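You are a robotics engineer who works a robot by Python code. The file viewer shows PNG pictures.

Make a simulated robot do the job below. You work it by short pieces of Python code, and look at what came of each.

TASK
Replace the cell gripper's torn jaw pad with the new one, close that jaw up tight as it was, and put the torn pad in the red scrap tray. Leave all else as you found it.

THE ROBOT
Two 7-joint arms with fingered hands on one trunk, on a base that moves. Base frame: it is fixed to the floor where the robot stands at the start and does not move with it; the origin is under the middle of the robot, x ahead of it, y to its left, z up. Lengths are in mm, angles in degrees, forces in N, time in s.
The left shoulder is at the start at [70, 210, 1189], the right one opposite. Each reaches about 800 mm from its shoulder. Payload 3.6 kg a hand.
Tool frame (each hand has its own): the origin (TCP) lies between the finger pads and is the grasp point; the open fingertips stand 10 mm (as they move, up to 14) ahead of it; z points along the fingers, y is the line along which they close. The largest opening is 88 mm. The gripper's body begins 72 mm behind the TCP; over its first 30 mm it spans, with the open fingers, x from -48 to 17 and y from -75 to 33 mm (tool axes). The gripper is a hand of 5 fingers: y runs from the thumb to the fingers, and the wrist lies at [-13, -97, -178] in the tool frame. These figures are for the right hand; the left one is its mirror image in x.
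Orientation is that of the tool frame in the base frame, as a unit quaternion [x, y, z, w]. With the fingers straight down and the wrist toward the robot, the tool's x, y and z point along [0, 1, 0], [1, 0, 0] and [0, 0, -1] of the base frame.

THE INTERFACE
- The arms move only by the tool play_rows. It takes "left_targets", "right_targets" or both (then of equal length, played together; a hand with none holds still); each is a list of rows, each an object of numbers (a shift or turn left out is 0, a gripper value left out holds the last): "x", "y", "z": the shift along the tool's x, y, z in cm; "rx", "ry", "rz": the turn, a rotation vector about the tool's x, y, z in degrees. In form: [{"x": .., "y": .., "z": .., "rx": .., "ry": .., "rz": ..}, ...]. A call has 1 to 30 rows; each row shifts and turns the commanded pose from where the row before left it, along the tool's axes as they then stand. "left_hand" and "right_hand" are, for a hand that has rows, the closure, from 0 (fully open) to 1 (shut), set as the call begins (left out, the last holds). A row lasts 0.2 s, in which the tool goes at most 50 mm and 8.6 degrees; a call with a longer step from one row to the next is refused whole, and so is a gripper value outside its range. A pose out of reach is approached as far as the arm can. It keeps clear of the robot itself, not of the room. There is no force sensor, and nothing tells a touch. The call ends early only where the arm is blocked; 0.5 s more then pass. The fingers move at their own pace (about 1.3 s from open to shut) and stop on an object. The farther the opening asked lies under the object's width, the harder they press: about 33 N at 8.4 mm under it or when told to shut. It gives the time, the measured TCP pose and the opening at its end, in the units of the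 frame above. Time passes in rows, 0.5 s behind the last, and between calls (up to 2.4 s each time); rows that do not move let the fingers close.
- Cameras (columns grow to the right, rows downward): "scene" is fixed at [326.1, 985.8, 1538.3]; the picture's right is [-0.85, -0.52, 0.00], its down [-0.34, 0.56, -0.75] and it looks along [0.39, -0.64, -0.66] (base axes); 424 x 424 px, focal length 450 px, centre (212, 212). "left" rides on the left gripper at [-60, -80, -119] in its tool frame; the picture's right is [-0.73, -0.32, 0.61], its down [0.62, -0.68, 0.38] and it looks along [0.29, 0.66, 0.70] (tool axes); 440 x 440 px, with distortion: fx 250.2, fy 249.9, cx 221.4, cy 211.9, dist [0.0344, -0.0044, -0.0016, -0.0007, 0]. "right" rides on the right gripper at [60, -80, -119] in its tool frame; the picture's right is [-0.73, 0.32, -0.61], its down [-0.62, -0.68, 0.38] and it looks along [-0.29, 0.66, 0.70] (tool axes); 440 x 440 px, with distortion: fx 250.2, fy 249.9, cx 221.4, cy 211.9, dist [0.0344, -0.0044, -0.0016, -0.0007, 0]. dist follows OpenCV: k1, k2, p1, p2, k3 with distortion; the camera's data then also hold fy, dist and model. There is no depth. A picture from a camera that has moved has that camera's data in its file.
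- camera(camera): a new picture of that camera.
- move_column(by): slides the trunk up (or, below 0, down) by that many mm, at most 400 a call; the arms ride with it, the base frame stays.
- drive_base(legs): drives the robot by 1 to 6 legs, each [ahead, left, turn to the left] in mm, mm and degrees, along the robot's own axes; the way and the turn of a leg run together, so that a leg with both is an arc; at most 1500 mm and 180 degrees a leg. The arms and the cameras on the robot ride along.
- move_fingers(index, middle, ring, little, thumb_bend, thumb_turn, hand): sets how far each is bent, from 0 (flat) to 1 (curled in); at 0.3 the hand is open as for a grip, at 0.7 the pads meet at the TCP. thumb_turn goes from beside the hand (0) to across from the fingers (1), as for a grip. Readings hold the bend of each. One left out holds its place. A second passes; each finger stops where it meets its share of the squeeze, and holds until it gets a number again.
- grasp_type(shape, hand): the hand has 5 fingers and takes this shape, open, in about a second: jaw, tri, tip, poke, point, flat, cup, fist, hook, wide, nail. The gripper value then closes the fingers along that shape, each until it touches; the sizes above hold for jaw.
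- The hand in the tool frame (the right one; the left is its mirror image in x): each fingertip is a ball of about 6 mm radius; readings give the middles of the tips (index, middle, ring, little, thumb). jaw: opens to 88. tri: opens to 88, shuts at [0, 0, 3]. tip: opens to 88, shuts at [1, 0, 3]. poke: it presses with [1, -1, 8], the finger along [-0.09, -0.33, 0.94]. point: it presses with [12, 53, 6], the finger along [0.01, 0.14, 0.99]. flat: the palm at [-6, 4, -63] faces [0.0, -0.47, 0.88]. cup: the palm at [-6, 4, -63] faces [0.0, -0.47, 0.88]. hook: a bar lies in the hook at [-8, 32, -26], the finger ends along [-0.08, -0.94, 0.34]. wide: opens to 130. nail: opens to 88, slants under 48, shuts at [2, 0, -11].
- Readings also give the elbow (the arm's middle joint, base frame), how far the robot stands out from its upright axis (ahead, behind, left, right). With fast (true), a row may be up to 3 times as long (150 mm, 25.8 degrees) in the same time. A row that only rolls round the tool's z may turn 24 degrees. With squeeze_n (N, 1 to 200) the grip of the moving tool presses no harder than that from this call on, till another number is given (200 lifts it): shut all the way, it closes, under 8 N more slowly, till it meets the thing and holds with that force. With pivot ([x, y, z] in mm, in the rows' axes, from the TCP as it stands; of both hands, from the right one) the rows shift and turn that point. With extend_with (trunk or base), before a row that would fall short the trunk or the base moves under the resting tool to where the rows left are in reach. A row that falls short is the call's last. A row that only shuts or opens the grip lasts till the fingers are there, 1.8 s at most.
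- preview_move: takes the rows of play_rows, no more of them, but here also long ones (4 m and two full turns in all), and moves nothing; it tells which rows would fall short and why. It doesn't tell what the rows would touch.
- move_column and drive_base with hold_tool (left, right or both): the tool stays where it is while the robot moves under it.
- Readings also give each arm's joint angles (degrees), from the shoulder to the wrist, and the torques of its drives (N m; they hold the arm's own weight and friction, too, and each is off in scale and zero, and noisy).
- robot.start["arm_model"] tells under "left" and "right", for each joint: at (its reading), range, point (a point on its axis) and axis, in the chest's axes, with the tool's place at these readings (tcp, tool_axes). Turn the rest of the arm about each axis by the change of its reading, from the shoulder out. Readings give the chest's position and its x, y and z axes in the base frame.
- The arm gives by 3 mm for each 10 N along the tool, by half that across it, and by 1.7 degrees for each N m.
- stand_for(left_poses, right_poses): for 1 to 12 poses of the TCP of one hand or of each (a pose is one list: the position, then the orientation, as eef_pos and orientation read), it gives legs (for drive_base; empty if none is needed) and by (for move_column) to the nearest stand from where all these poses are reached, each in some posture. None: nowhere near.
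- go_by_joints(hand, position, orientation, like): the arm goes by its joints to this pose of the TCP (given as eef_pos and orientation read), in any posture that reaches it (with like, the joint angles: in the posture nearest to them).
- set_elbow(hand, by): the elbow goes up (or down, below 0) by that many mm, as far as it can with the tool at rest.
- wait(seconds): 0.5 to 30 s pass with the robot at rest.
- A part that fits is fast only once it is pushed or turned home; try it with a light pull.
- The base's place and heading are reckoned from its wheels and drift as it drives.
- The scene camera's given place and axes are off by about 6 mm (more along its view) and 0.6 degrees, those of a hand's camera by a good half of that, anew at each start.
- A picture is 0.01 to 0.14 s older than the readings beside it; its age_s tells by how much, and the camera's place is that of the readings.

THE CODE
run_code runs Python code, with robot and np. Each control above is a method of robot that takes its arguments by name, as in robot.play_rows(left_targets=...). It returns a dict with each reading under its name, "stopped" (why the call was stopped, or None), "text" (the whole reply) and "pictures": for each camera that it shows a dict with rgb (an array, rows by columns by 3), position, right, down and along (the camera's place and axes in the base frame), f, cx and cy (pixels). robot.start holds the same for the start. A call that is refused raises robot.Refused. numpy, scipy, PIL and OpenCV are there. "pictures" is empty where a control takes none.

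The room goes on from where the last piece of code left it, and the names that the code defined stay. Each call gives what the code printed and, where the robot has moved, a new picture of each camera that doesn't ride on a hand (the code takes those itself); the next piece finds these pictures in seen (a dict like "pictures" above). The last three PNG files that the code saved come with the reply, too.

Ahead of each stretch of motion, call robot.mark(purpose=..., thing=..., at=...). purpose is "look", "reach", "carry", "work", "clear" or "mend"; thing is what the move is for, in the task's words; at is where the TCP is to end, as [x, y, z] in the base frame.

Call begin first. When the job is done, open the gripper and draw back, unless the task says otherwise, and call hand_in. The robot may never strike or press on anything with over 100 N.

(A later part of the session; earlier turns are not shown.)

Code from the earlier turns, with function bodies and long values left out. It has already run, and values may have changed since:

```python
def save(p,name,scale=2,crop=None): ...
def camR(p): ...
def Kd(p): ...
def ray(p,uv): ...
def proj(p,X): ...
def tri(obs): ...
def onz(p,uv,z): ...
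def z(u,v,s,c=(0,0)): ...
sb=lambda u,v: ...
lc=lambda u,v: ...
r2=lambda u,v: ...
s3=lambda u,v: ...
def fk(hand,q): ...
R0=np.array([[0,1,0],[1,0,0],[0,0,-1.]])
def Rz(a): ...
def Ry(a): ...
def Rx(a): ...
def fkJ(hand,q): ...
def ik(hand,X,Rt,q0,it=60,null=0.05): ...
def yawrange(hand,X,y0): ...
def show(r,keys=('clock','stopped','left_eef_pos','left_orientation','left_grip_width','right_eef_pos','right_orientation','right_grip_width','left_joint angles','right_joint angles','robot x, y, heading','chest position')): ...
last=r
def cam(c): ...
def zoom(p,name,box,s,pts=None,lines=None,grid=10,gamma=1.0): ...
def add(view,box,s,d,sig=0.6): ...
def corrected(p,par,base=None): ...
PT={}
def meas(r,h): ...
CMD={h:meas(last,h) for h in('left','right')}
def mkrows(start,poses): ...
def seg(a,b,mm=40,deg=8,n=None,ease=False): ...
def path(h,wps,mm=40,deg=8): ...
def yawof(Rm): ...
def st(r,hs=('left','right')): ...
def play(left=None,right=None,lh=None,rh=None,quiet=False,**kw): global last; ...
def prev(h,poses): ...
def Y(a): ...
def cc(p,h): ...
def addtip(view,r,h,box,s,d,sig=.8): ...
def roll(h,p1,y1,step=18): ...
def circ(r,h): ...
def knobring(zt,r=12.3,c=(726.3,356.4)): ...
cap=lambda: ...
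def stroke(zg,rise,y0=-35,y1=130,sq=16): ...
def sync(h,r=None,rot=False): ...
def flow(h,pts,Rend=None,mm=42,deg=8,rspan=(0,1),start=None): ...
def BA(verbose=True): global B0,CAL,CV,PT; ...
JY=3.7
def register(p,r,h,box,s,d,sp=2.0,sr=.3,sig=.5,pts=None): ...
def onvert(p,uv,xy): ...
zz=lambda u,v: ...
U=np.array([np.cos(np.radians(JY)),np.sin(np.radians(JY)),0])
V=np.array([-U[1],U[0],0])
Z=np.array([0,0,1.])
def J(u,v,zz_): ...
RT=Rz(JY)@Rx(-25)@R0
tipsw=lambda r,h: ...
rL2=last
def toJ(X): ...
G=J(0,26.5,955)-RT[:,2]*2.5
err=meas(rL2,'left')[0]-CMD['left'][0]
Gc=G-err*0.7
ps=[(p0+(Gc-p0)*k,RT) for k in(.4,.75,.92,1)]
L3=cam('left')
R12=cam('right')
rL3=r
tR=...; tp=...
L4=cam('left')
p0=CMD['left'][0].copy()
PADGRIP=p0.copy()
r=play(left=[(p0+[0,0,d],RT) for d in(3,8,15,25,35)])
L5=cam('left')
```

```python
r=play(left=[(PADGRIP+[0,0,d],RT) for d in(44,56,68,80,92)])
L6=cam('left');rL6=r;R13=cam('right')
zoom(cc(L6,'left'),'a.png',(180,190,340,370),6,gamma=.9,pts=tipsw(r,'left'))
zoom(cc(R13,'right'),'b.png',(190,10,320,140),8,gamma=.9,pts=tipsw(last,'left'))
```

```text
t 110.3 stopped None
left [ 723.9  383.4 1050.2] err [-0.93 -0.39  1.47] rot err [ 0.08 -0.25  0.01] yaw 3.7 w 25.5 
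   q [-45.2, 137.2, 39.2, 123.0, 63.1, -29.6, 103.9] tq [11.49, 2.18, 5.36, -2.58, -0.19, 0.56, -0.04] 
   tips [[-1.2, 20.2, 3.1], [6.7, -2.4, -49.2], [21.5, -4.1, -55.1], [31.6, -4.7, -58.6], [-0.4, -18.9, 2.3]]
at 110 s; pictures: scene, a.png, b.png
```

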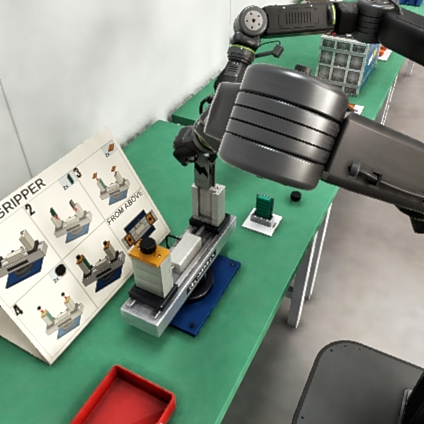

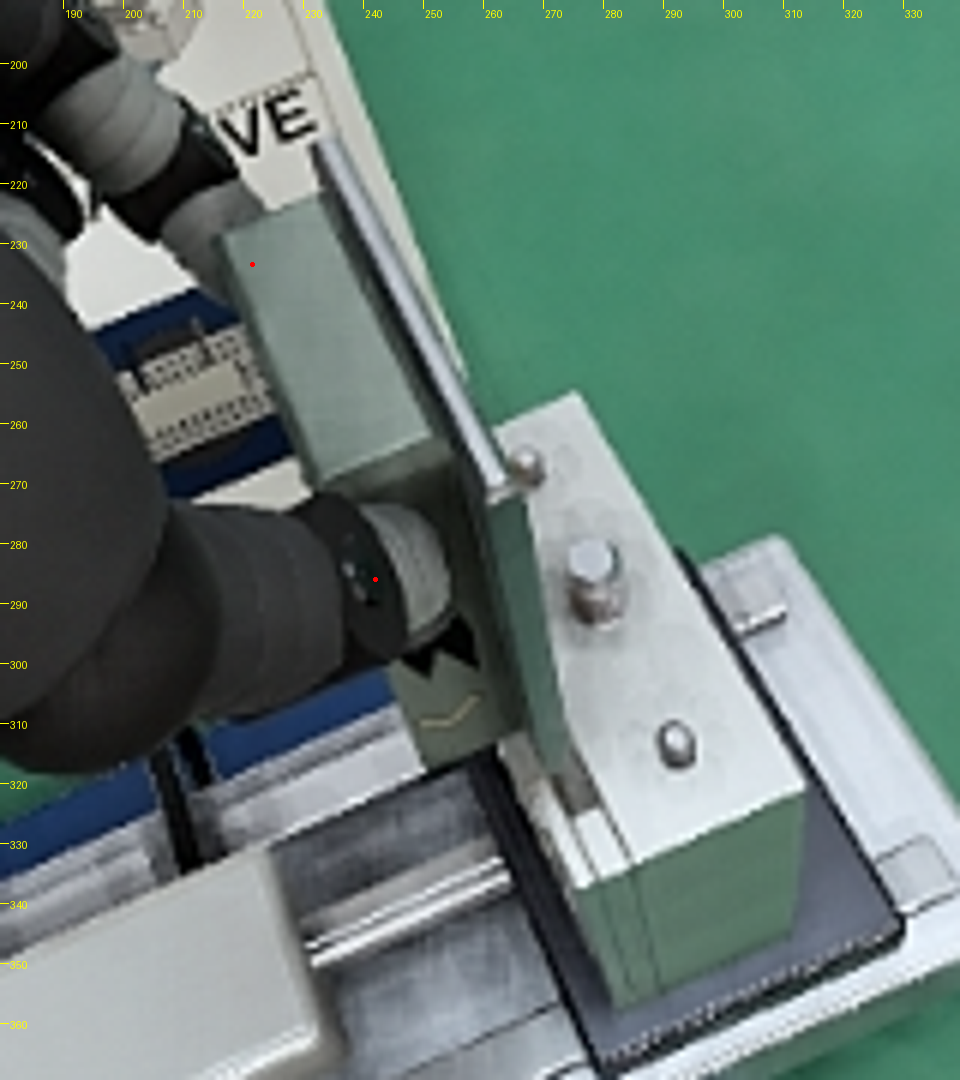

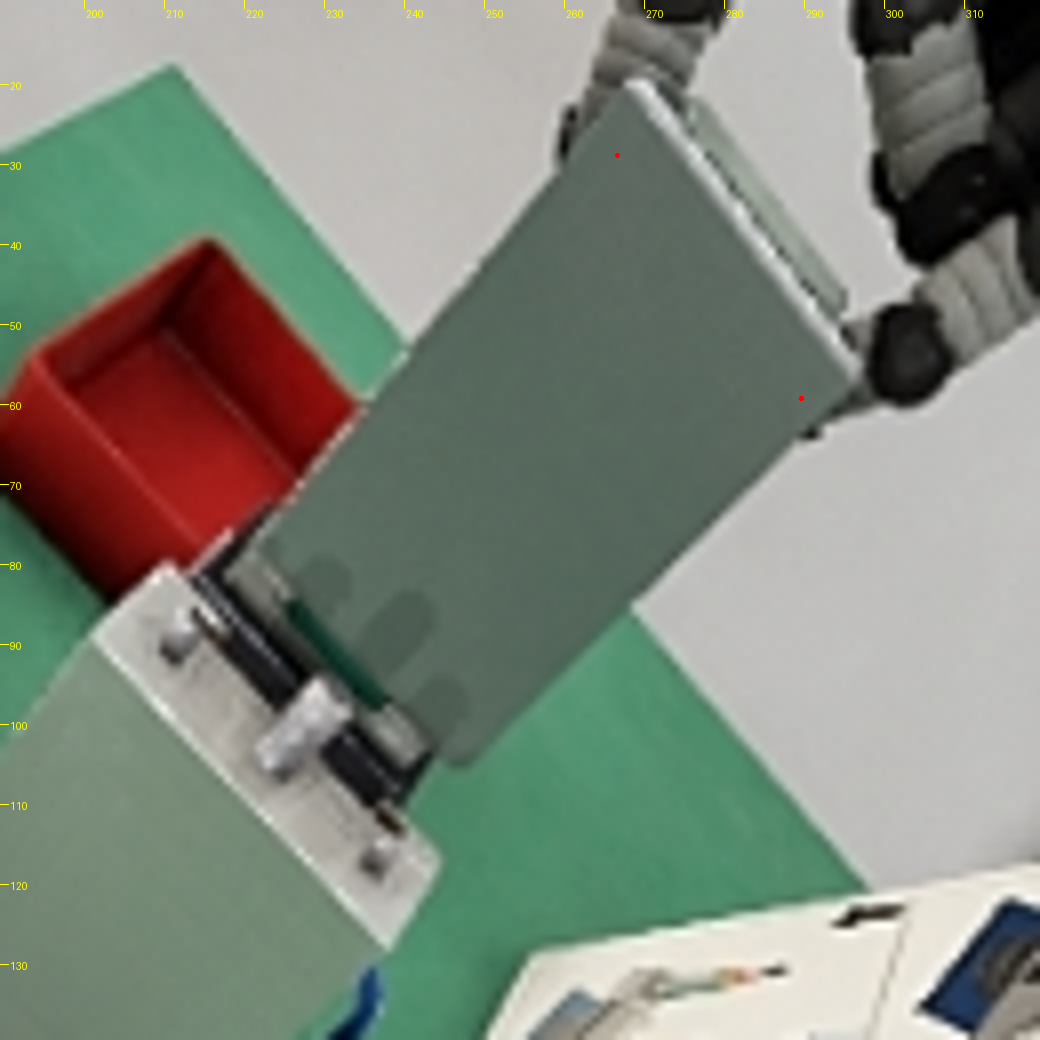

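```python
c_=CV
T1=tri([(c_['L1'],z(728,651,2.5)),(c_['S'],s3(348,1095))]);T2=tri([(c_['L1'],z(851,826,2.5)),(c_['S'],s3(526,1188)),(c_['R11'],z(355,155,8,(150,35)))])
T3=tri([(c_['L1'],z(622,945,2.5)),(c_['R11'],z(532,37,8,(150,35))),(c_['L0'],r2(275,684))])
print(T1,T2,T3)
TC=(T1[0]+T3[0])/2;print(TC)
# pad geometry from the right view
q13=CV['R11']
def onplane(p,uv,X0,n):
    o,v=ray(p,uv);return o+v*((X0-o)@n)/(v@n)
for uv in[(630,85),(857,378),(248,537),(458,772)]: print(toJ(onplane(q13,z(*uv,8,(190,10)),J(0,13.2,0),V)))
RD=Rz(JY)@Rx(38)@R0
dR=RD@RT.T
tcp,_=meas(rL6,'left')
corn=[dR@(J(u,v,zz_)-tcp) for u in(0,) for v in(13,30) for zz_ in(975,1057)];print(corn)
```

```text
(array([703.34, 714.58, 802.04]), [array([-0., -0.]), array([0., 0.])]) (array([578.48, 703.64, 801.96]), [array([-4. , -1.1]), array([ 0.9, -1.3]), array([-1.6, -0.1])]) (array([568.43, 874.41, 797.79]), [array([-0.5,  0.2]), array([-0.8,  0.1]), array([-0.6, -0.6])])
[635.89 794.49 799.92]
[ -21.93   13.2  1058.11]
[  22.98   13.2  1058.39]
[-24.28  13.2  982.2 ]
[ 22.38  13.2  981.83]
[array([ -3.31,  60.49, -46.75]), array([  1.4 , -12.42,  -9.53]), array([ -3.81,  68.19, -31.61]), array([ 0.9 , -4.72,  5.62])]
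at 110 s; pictures: none, as the robot has not moved
```

```python
RD=Rz(JY)@Rx(45)@R0
ps=flow('left',[(700,425,1064),(640,560,1060),(630,700,975),(634,760,870),(635,764,822)],RD,rspan=(.25,.92))
print(len(ps));prev('left',ps)
```

```text
17
every row is in reach
left fingertips at the last pose, as now bent (base frame): [[653.0, 766.0, 820.0], [633.0, 734.0, 862.0], [631.0, 739.0, 876.0], [629.0, 743.0, 886.0], [614.0, 763.0, 820.0]]
at 110 s; pictures: scene
```

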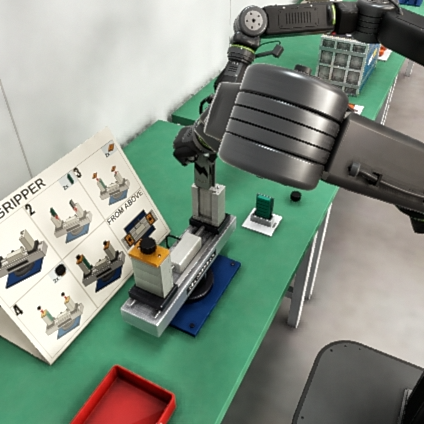

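```python
robot.mark(purpose='carry',thing="torn jaw pad",at=[635,764,806])
r=play(left=ps+[(np.array([635,764,zz_]),RD) for zz_ in(812,807)])
L7=cam('left');save(L7,'l.png',2.5)
```

```text
t 114.7 stopped None
left [632.9 761.9 808. ] err [-2.1 -2.1  1. ] rot err [-0.18 -0.   -0.1 ] yaw 3.6 w 25.4 
   q [-4.4, 63.2, -23.2, 107.5, -4.1, -64.9, 33.4] tq [5.75, 9.31, 5.23, 1.47, -0.66, 0.23, -0.06] 
   tips [[-1.2, 20.2, 3.1], [6.7, -2.4, -49.2], [21.5, -4.1, -55.1], [31.6, -4.7, -58.6], [-0.4, -18.9, 2.3]]
at 115 s; pictures: scene, l.png
```

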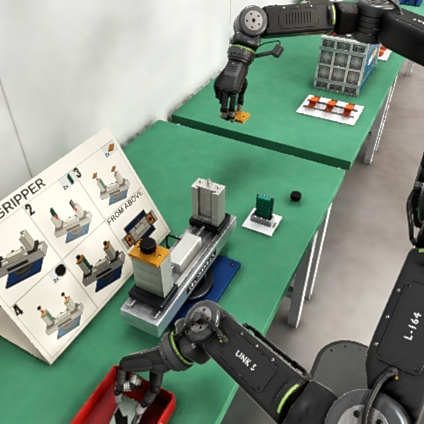

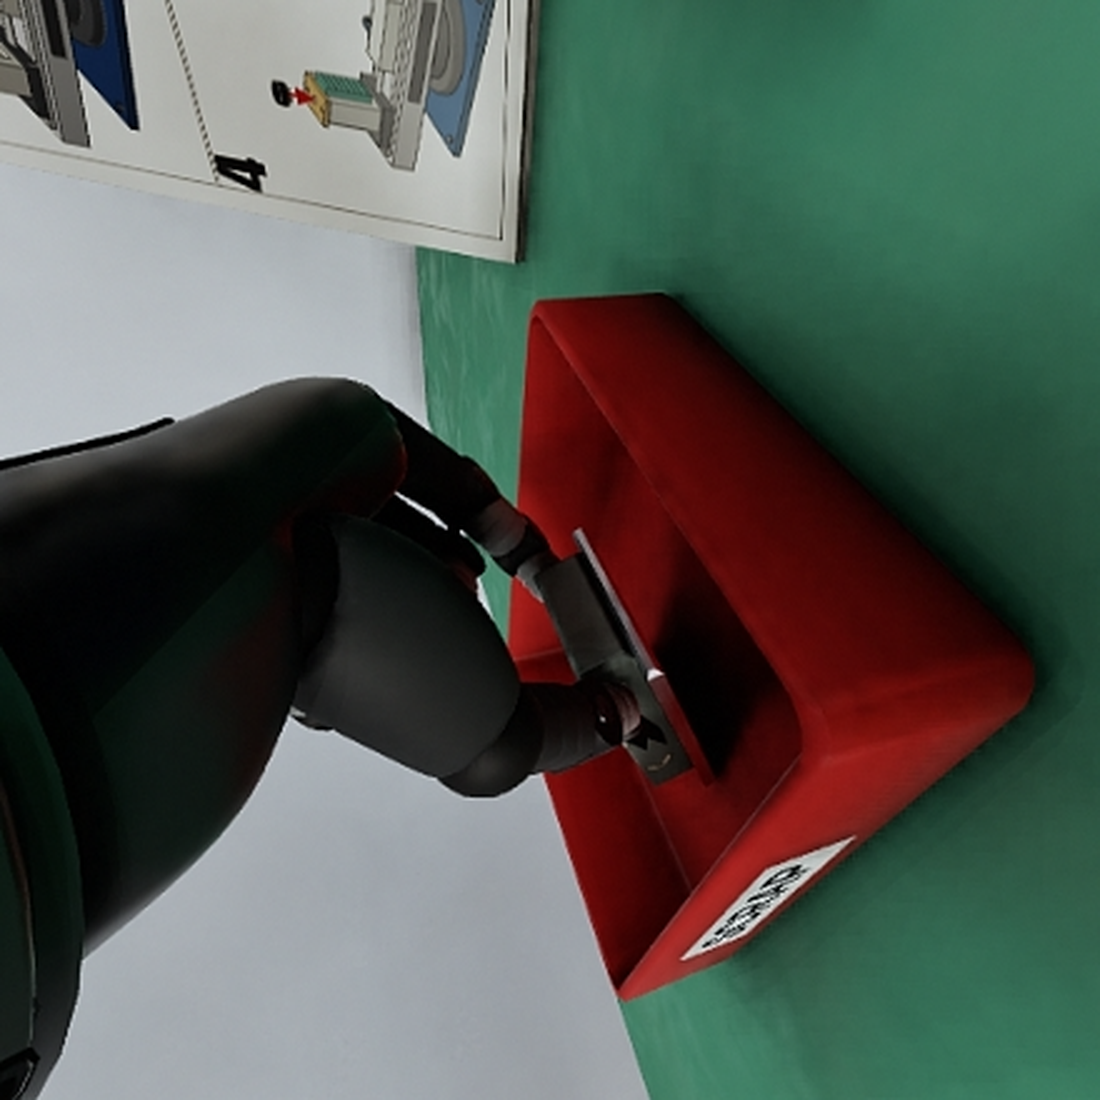

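```python
p0=CMD['left'][0].copy()
r=play(left=[(p0-[0,0,d],RD) for d in(6,11,14)],quiet=True);print(r['left_eef_pos'])
robot.mark(purpose='clear',thing="torn jaw pad",at=[635,764,793])
r=play(left=[CMD['left']],lh=0.42)
L8=cam('left');save(L8,'l.png',2)
NP=(PT['plN']+PT['plF'])/2;print(NP)
GN=NP+V*11.6-Z*11-RT[:,2]*2.5;HN=GN-RT[:,2]*40
ps=flow('left',[(630,752,850),(600,660,935),(590,430,950),(622,260,915),HN],RT,rspan=(.12,.75),mm=46)
print(len(ps),HN);prev('left',ps);prev('left',ps[::3]+[ps[-1],(GN,RT),(GN+[0,0,40],RT)])
```

```text
[631.6, 761.8, 793.5]
t 117.7 stopped None
left [632.4 762.  793.2] err [-2.6 -2.   0.2] rot err [-0.1  -0.14  0.01] yaw 3.8 w 50.9 
   q [-4.1, 61.2, -24.2, 105.1, -6.2, -63.3, 33.8] tq [5.04, 9.39, 5.01, 1.96, -0.47, 0.18, -0.06] 
   tips [[0.0, 30.4, 2.3], [7.3, -3.2, -39.6], [20.6, -6.2, -47.4], [29.5, -6.9, -51.8], [-0.7, -31.7, 1.9]]
[667.04 188.98 846.74]
19 [665.13 218.48 874.26]
left hand would fall short: row 9, 10, 11, 12 (row 9: joint 4, 6 at its end (1 is at the shoulder); short by 33.0 mm and 5.0 degrees; another posture of the arm reaches the last pose; with extend_with the robot looks for a place from which the rows are in reach)
left fingertips at the last pose, as now bent (base frame): [[694.0, 219.0, 873.0], [659.0, 241.0, 909.0], [655.0, 256.0, 909.0], [653.0, 267.0, 910.0], [631.0, 215.0, 873.0]]
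left hand would fall short: row 4, 5, 6 (row 4: joint 4, 6 at its end (1 is at the shoulder); short by 71.0 mm and 12.0 degrees; another posture of the arm reaches the last pose; with extend_with the robot looks for a place from which the rows are in reach)
left fingertips at the last pose, as now bent (base frame): [[695.0, 202.0, 877.0], [660.0, 224.0, 913.0], [656.0, 239.0, 913.0], [654.0, 250.0, 914.0], [632.0, 198.0, 877.0]]
at 118 s; pictures: scene, l.png
```

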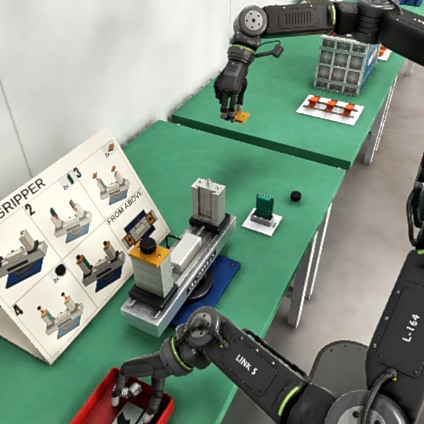

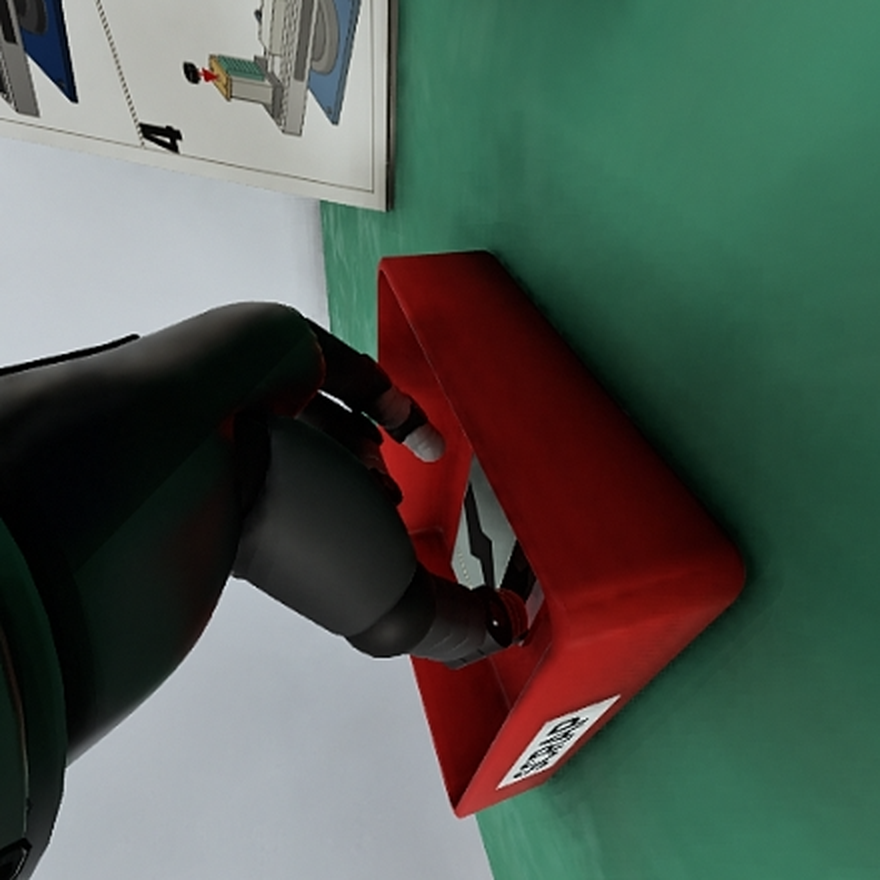

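```python
for pts,rs in [([(632,752,860),(640,700,990),(670,560,1050),(680,360,1030),(668,235,950),HN],(.1,.6)),([(632,752,860),(640,700,990),(690,560,1050),(700,360,1030),(675,235,950),HN],(.1,.45))]:
    ps=flow('left',pts,RT,rspan=rs,mm=47)
    print(len(ps));prev('left',ps)
```

```text
22
every row is in reach
left fingertips at the last pose, as now bent (base frame): [[694.0, 219.0, 873.0], [658.0, 241.0, 909.0], [654.0, 256.0, 909.0], [653.0, 267.0, 910.0], [631.0, 215.0, 874.0]]
30
every row is in reach
left fingertips at the last pose, as now bent (base frame): [[694.0, 218.0, 873.0], [659.0, 241.0, 909.0], [655.0, 256.0, 909.0], [653.0, 266.0, 910.0], [631.0, 215.0, 874.0]]
at 118 s; pictures: scene
```

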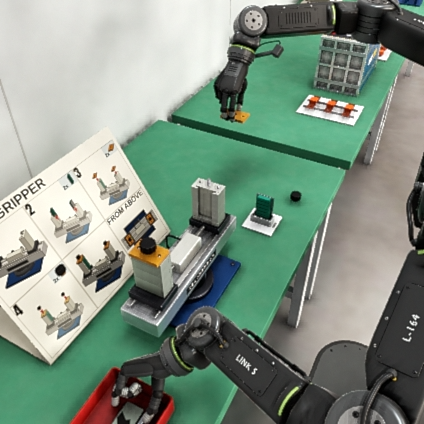

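```python
HAND=np.array([[0,31,2,7],[0,-31,2,7],[0,45,-20,9],[0,55,-55,11],[0,40,-90,14],[38,45,-70,12],[38,25,-100,14],[30,0,-45,10],[30,25,-35,10],[8,25,-28,10],[0,-42,-25,10],[0,-45,-65,16],[-60,-80,-119,28],[13,-97,-178,52],[13,-40,-130,45]],float)
def handpts(h,pose):
    Hh=HAND.copy()
    if h=='right':Hh[:,0]*=-1
    return pose[0]+Hh[:,:3]@pose[1].T,Hh[:,3]
BOX={'jaw':([-32,-13,878],[32,20,982]),'jaw2':([-32,192,878],[32,244,996]),'rail':([-42,-55,815],[42,280,885]),'newpad':([-94,-166,766],[-46,-147,848])}
def clear(h,ps,other=None,extra=None):
    out={}
    for i,pose in enumerate(ps):
        X,rad=handpts(h,pose)
        if extra is not None: X=np.vstack([X,pose[0]+extra@pose[1].T]);rad=np.r_[rad,np.zeros(len(extra))]
        Xj=np.array([toJ(x) for x in X])
        for n,(lo,hi) in BOX.items():
            d=(np.linalg.norm(np.maximum(0,np.maximum(np.array(lo)-Xj,Xj-hi)),axis=1)-rad)
            if n not in out or d.min()<out[n][0]: out[n]=(round(float(d.min()),1),i,int(d.argmin()))
        if other is not None:
            Xo,ro=handpts('right' if h=='left' else 'left',other[min(i,len(other)-1)]);d=np.linalg.norm(X[:,None]-Xo[None],axis=2)-rad[:,None]-ro[None]
            if 'other' not in out or d.min()<out['other'][0]: out['other']=(round(float(d.min()),1),i,np.unravel_index(d.argmin(),d.shape))
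    return out
ps=flow('left',[(632,752,860),(640,700,990),(665,560,1048),(668,360,1025),(660,235,950),HN],RT,rspan=(.1,.6),mm=47)
cl=clear('left',ps+[(GN,RT)],[meas(last,'right')]);print(cl)
txt=robot.preview_move(left_targets=mkrows(CMD['left'],ps))['text'];print(txt)
if txt.startswith('every') and min(cl[k][0] for k in('jaw','jaw2','rail','other'))>12:
    robot.mark(purpose='reach',thing="new jaw pad",at=GN.tolist())
    r=play(left=ps,lh=0.45);rL9=r
    L9=cam('left');save(L9,'l.png',2);zoom(cc(L9,'left'),'a.png',(180,190,380,390),5,gamma=.9,pts=tipsw(r,'left')+list(PT.values()))
```

```text
{'jaw': (26.3, 16, 8), 'jaw2': (37.2, 8, 0), 'rail': (19.5, 22, 5), 'newpad': (-0.1, 22, 1), 'other': (90.8, 18, (np.int64(3), np.int64(2)))}
every row is in reach
left fingertips at the last pose, as now bent (base frame): [[694.0, 218.0, 873.0], [658.0, 241.0, 909.0], [654.0, 256.0, 909.0], [653.0, 266.0, 910.0], [631.0, 215.0, 874.0]]
t 123.8 stopped None
left [662.3 218.7 875.7] err [-2.83  0.22  1.44] rot err [ 0.07  0.06 -0.06] yaw 3.7 w 48.0 
   q [70.0, 26.4, -101.1, 118.8, 21.3, -68.0, 116.0] tq [10.84, 0.33, 5.07, 1.08, -0.52, 0.4, -0.01] 
   tips [[-0.2, 30.1, 3.3], [7.3, -3.2, -39.6], [20.6, -6.2, -47.4], [31.0, -7.7, -50.6], [-0.2, -30.5, 1.1]]
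at 124 s; pictures: scene, l.png, a.png
```

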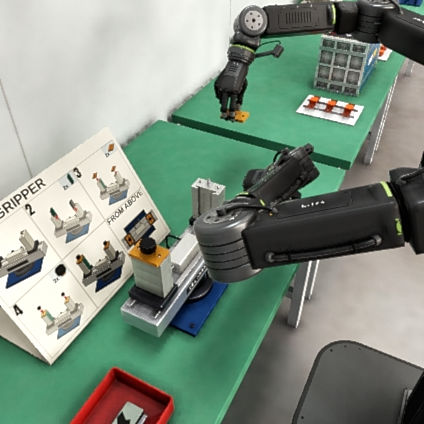

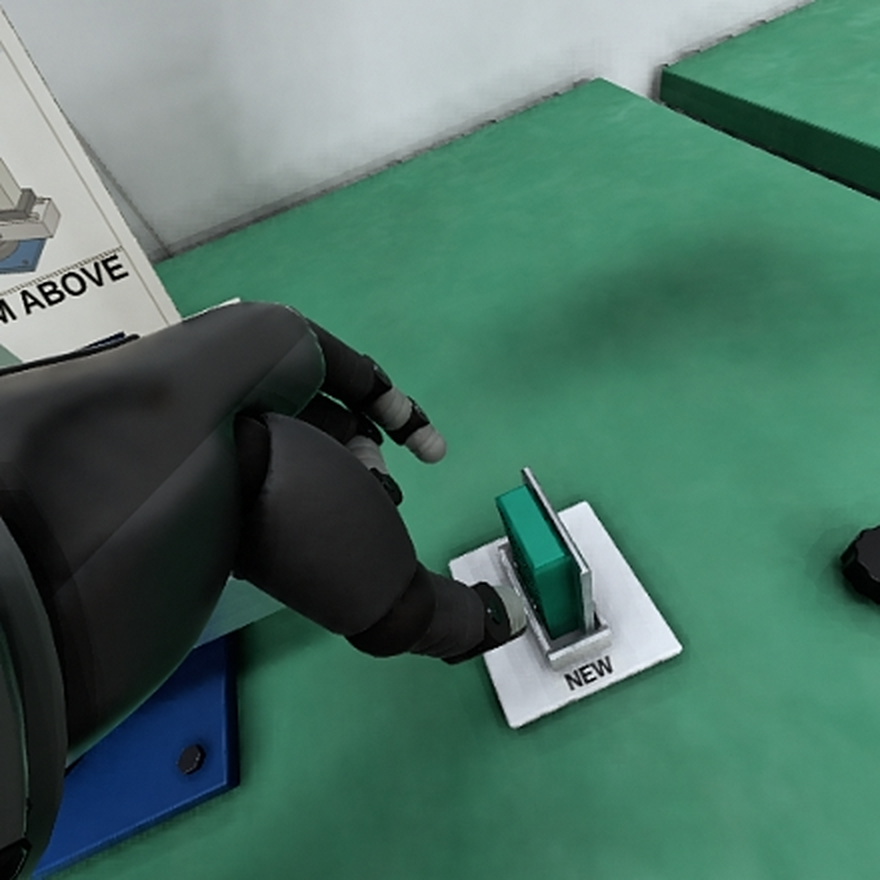

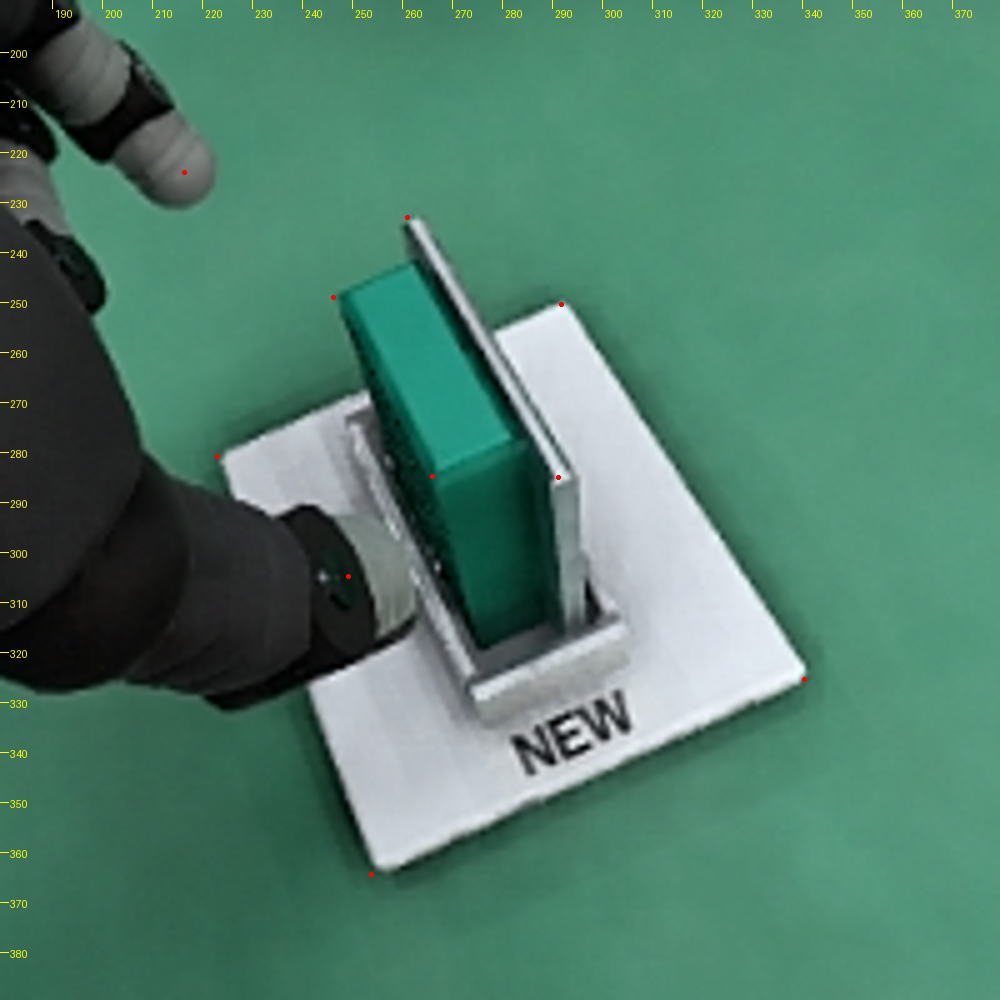

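```python
def padmodel(Lp=77,rb=16,rf=15.3,top=-3,bot=-74):
    def box(x,y,w):
        c=[np.array([a,b,d],float) for a in x for b in y for d in w]
        return [np.array([c[i],c[j]]) for i in range(8) for j in range(i+1,8) if bin(i^j).count('1')==1]
    return box((-22.5,22.5),(-1.5,1.5),(0,-Lp))+box((-rb,rb),(1.5,rf),(top,bot))
def padlines(p,Rm,**k): return [p+l@Rm.T for l in padmodel(**k)]
qL9,tp9,tR9=register(L9,rL9,'left',(180,190),5,dict(wFp=(219,457),wFm=(564,301),wNm=(809,674),wNp=(381,872),plF=(412,217),plN=(565,478)))
zoom(qL9,'a.png',(235,225,315,340),10,gamma=.8,lines=padlines(NP,Rz(3.9)))
zoom(qL9,'b.png',(235,225,315,340),10,gamma=.8)
zoom(CV['R5'],'c.png',(155,20,275,140),9,gamma=.8,lines=padlines(NP,Rz(3.9)))
```

```text
shift [ 0.32  0.71  0.44  0.15  0.19 -0.31] res [[0.4, -0.2], [-0.0, 0.1], [0.0, 0.2], [-0.5, 0.1], [-0.0, 0.1], [0.1, -0.3]]
at 124 s; pictures: a.png, b.png, c.png
```

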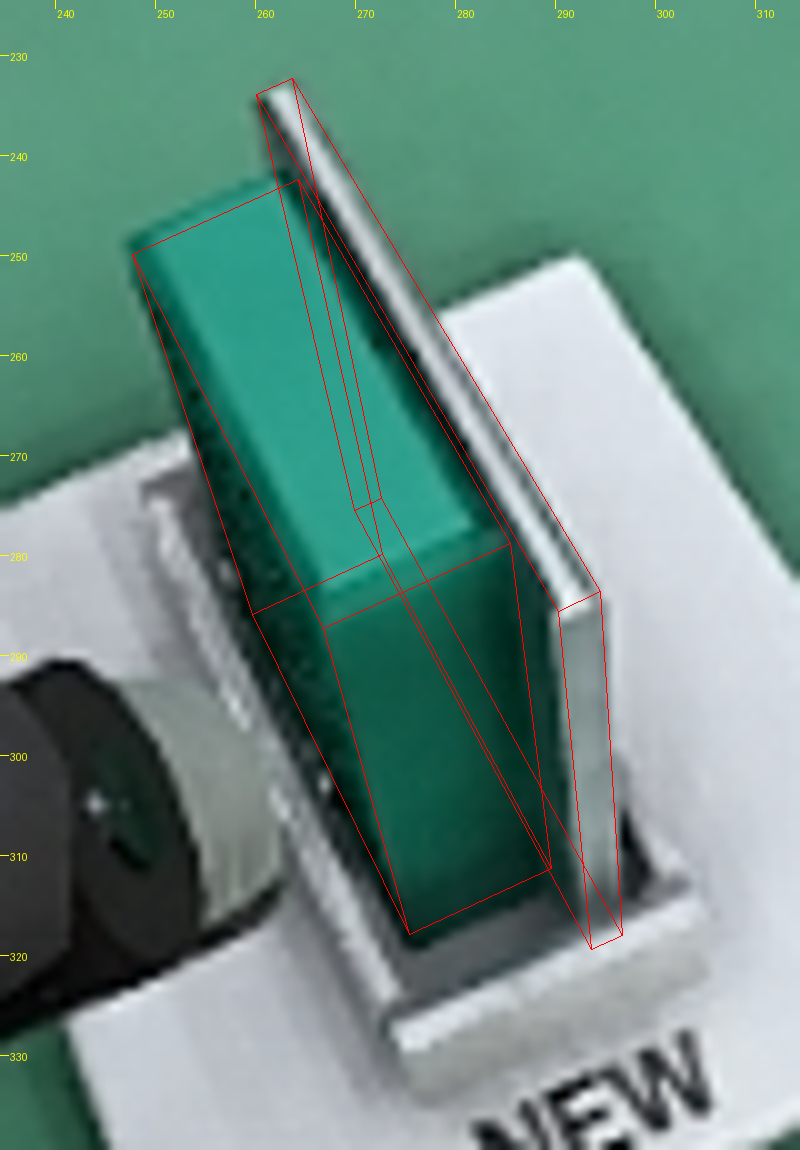

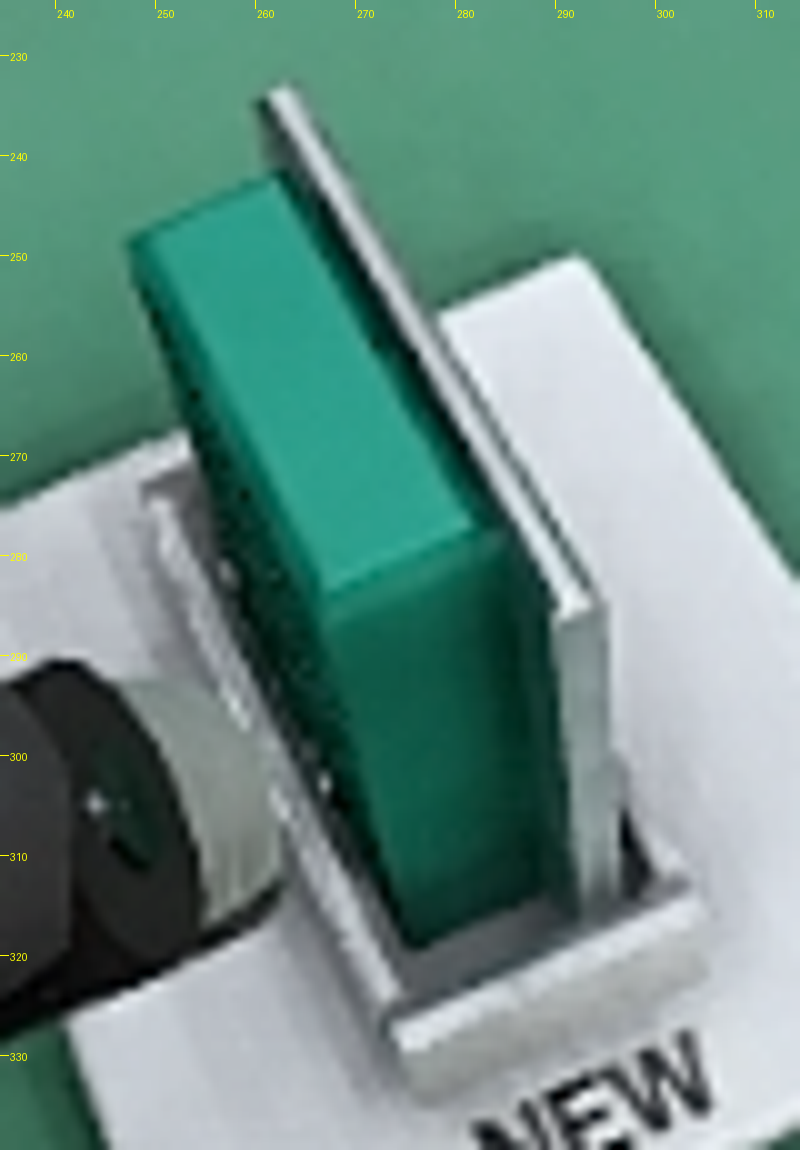

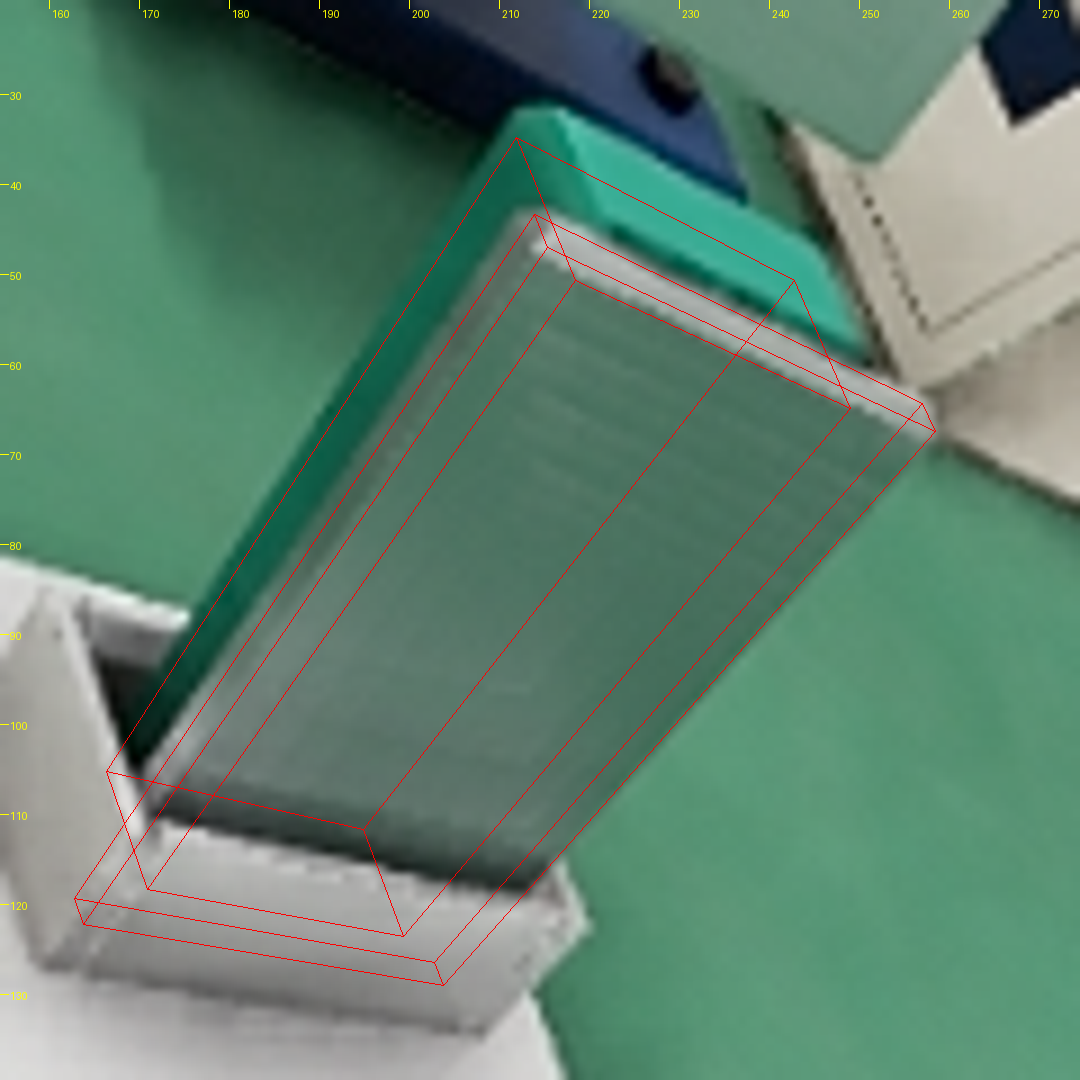

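```python
GN=NP+V*10.9-Z*11-RT[:,2]*2.3
d=GN-tp9;p0=CMD['left'][0].copy();print(d)
r=play(left=[(p0+d*k,RT) for k in(.4,.75,.92,1)],lh=0.5);rL10=r
L10=cam('left')
zoom(cc(L10,'left'),'a.png',(180,190,340,350),6,gamma=.8,pts=tipsw(r,'left')+list(PT.values()))
print([(t-NP)@np.array([U,V,Z]).T for t in tipsw(r,'left')])
```

```text
[  3.66 -18.58 -38.32]
t 125.0 stopped None
left [667.2 200.  838.2] err [-1.59  0.1   2.26] rot err [ 0.07  0.06 -0.06] yaw 3.7 w 43.0 
   q [66.0, 22.0, -102.9, 111.4, 17.0, -65.2, 117.2] tq [10.61, -1.05, 5.22, 1.06, -0.48, 0.23, -0.04] 
   tips [[-0.3, 28.7, 3.1], [7.4, -3.4, -39.3], [20.8, -5.8, -46.0], [30.9, -7.4, -51.9], [0.6, -27.9, 2.3]]
[array([ 29.57,   9.38, -11.25]), array([-2.47, 34.26, 23.99]), array([-4.86, 49.24, 24.42]), array([-6.44, 60.89, 25.51]), array([-27.03,  10.59, -10.85])]
at 125 s; pictures: scene, a.png
```

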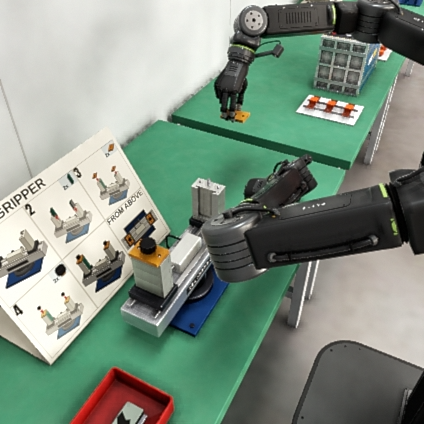

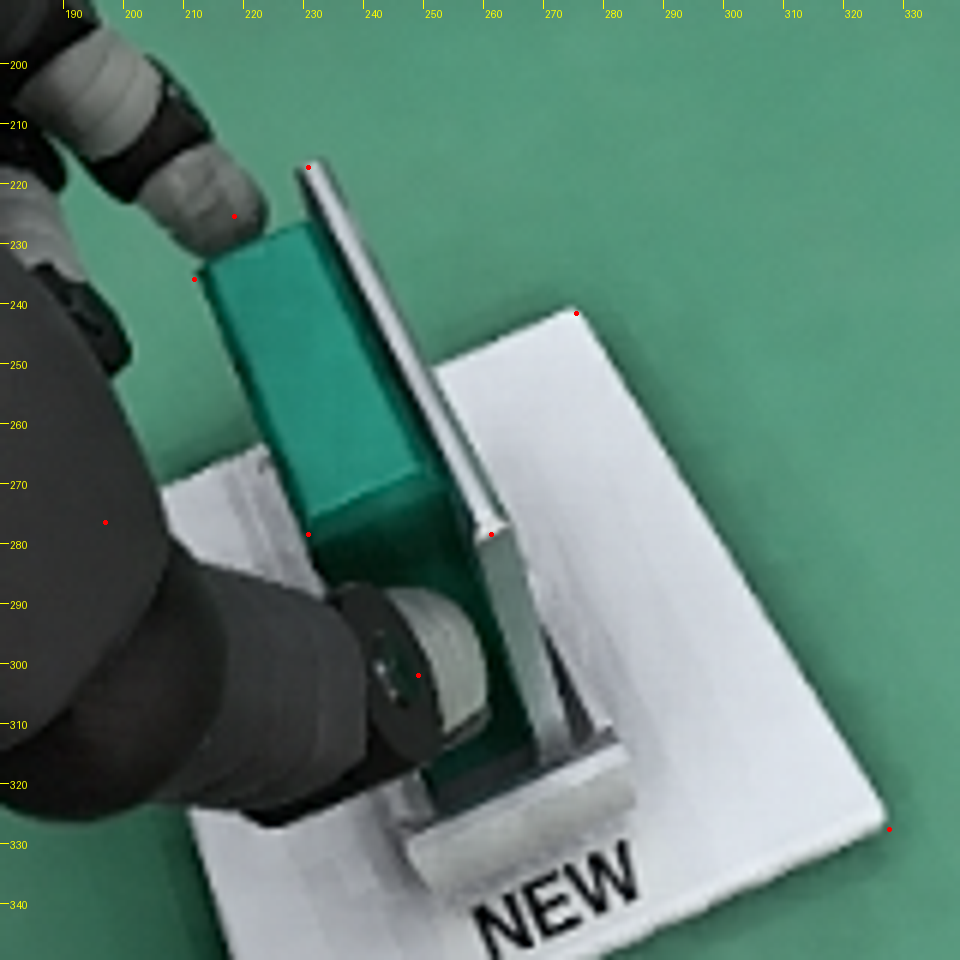

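```python
qL10,tp,tR=register(L10,rL10,'left',(180,190),6,dict(wFm=(577,306),wNm=(888,818),plF=(310,161),plN=(491,528)))
rel=np.array([(tp+tR@np.array(t)-NP)@np.array([U,V,Z]).T for t in rL10['left_fingertips']])[[0,4]];print(rel)
m=rel.mean(0);p0=CMD['left'][0]-m[0]*U+(10.8-m[1])*V
r=play(left=[(p0,RT)]*4,lh=1.0,squeeze_n=22)
L11=cam('left');rL11=r
zoom(cc(L11,'left'),'a.png',(180,190,340,350),6,gamma=.8,pts=tipsw(r,'left'))
```

```text
shift [-0.84  0.34  0.19  0.11  0.23  0.03] res [[-0.1, 0.1], [0.0, 0.2], [-0.1, 0.1], [0.1, -0.3]]
[[ 28.74   9.79 -11.17]
 [-27.86  10.98 -10.55]]
t 127.0 stopped None
left [666.2 198.9 836.7] err [-2.13 -1.38  0.76] rot err [ 0.08 -0.1  -0.03] yaw 3.7 w 25.3 
   q [65.9, 22.0, -102.9, 111.5, 16.7, -65.3, 117.3] tq [11.15, -0.42, 4.83, 1.75, -0.26, 0.29, -0.12] 
   tips [[-0.3, 19.0, 2.7], [6.9, -2.8, -47.9], [20.9, -6.1, -53.3], [29.5, -6.5, -58.8], [0.2, -21.4, 2.4]]
at 127 s; pictures: scene, a.png
```

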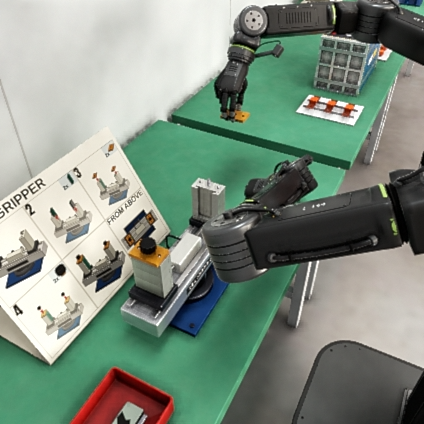

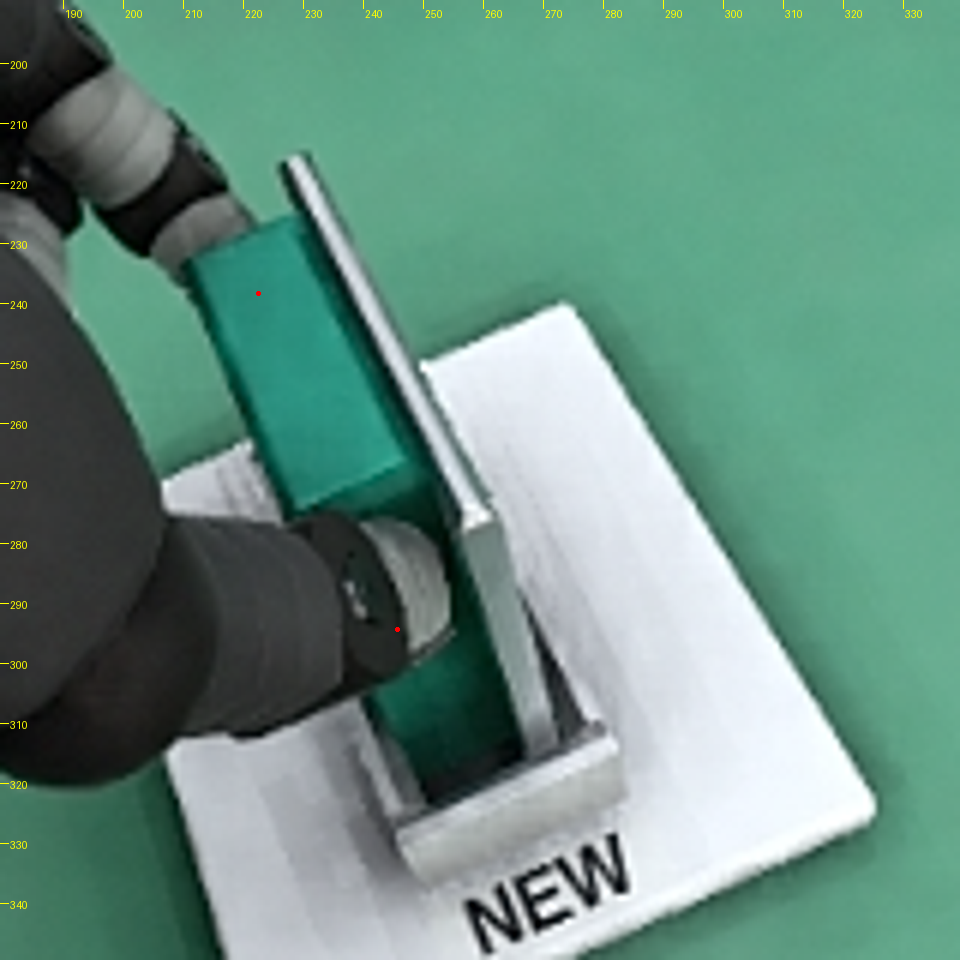

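```python
err=meas(rL11,'left')[0]-CMD['left'][0]
sync('left');p0=CMD['left'][0].copy()
PADPTS=np.array([RT.T@(NP+a*U+b*V+c*Z-p0) for a in(-23,23) for b in(-1.5,15) for c in(0,-40,-79)])
off=p0-NP   # TCP from the plate's top centre
HI=J(0,14.6,966.15+79+7)+off;print(off,HI)
up=[(p0+[0,0,d],RT) for d in(5,14,28)]
ps=up+flow('left',[p0+[0,5,75],(672,240,1005),(698,315,1064),HI+[-2,-8,20],HI],RT,mm=36,start=up[-1])
cl=clear('left',ps[3:-2],[meas(last,'right')],PADPTS);print(len(ps),cl)
txt=robot.preview_move(left_targets=mkrows(CMD['left'],ps))['text'];print(txt)
```

```text
[ -0.84   9.92 -10.04] [ 724.46  380.83 1042.11]
16 {'jaw': (12.1, 10, 17), 'jaw2': (156.3, 10, 5), 'rail': (43.7, 0, 5), 'newpad': (0.0, 0, 17), 'other': (70.9, 4, (np.int64(3), np.int64(3)))}
every row is in reach
left fingertips at the last pose, as now bent (base frame): [[743.0, 382.0, 1040.0], [720.0, 408.0, 1083.0], [716.0, 423.0, 1081.0], [715.0, 433.0, 1082.0], [703.0, 380.0, 1040.0]]
at 127 s; pictures: scene
```

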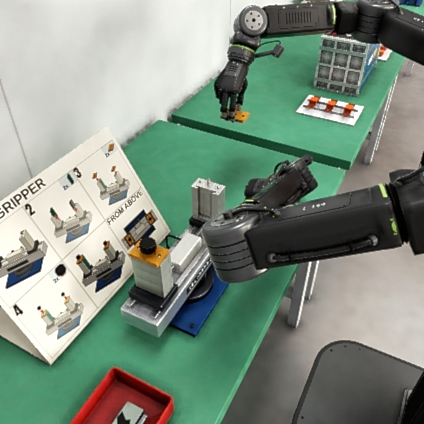

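```python
ps=up+flow('left',[p0+[0,5,75],(672,240,1008),(698,315,1068),HI+[-1,-3,24],HI],RT,mm=36,start=up[-1])
robot.mark(purpose='carry',thing="new jaw pad",at=HI.tolist())
r=play(left=ps);rL12=r
L12=cam('left');R14=cam('right')
zoom(cc(L12,'left'),'a.png',(200,200,330,370),7,gamma=.8)
zoom(cc(R14,'right'),'b.png',(190,10,320,140),8,gamma=.9)
```

```text
t 130.8 stopped None
left [ 724.7  380.9 1043.1] err [0.24 0.07 0.99] rot err [-0.09  0.06 -0.06] yaw 3.7 w 25.0 
   q [91.6, 55.5, -89.1, 122.7, 62.1, -58.1, 83.7] tq [10.93, 0.0, 6.28, -1.34, -0.44, 0.85, -0.08] 
   tips [[-0.3, 19.0, 2.7], [7.2, -1.8, -49.3], [21.2, -4.7, -55.6], [31.1, -5.5, -60.0], [0.2, -21.4, 2.4]]
at 131 s; pictures: scene, a.png, b.png
```

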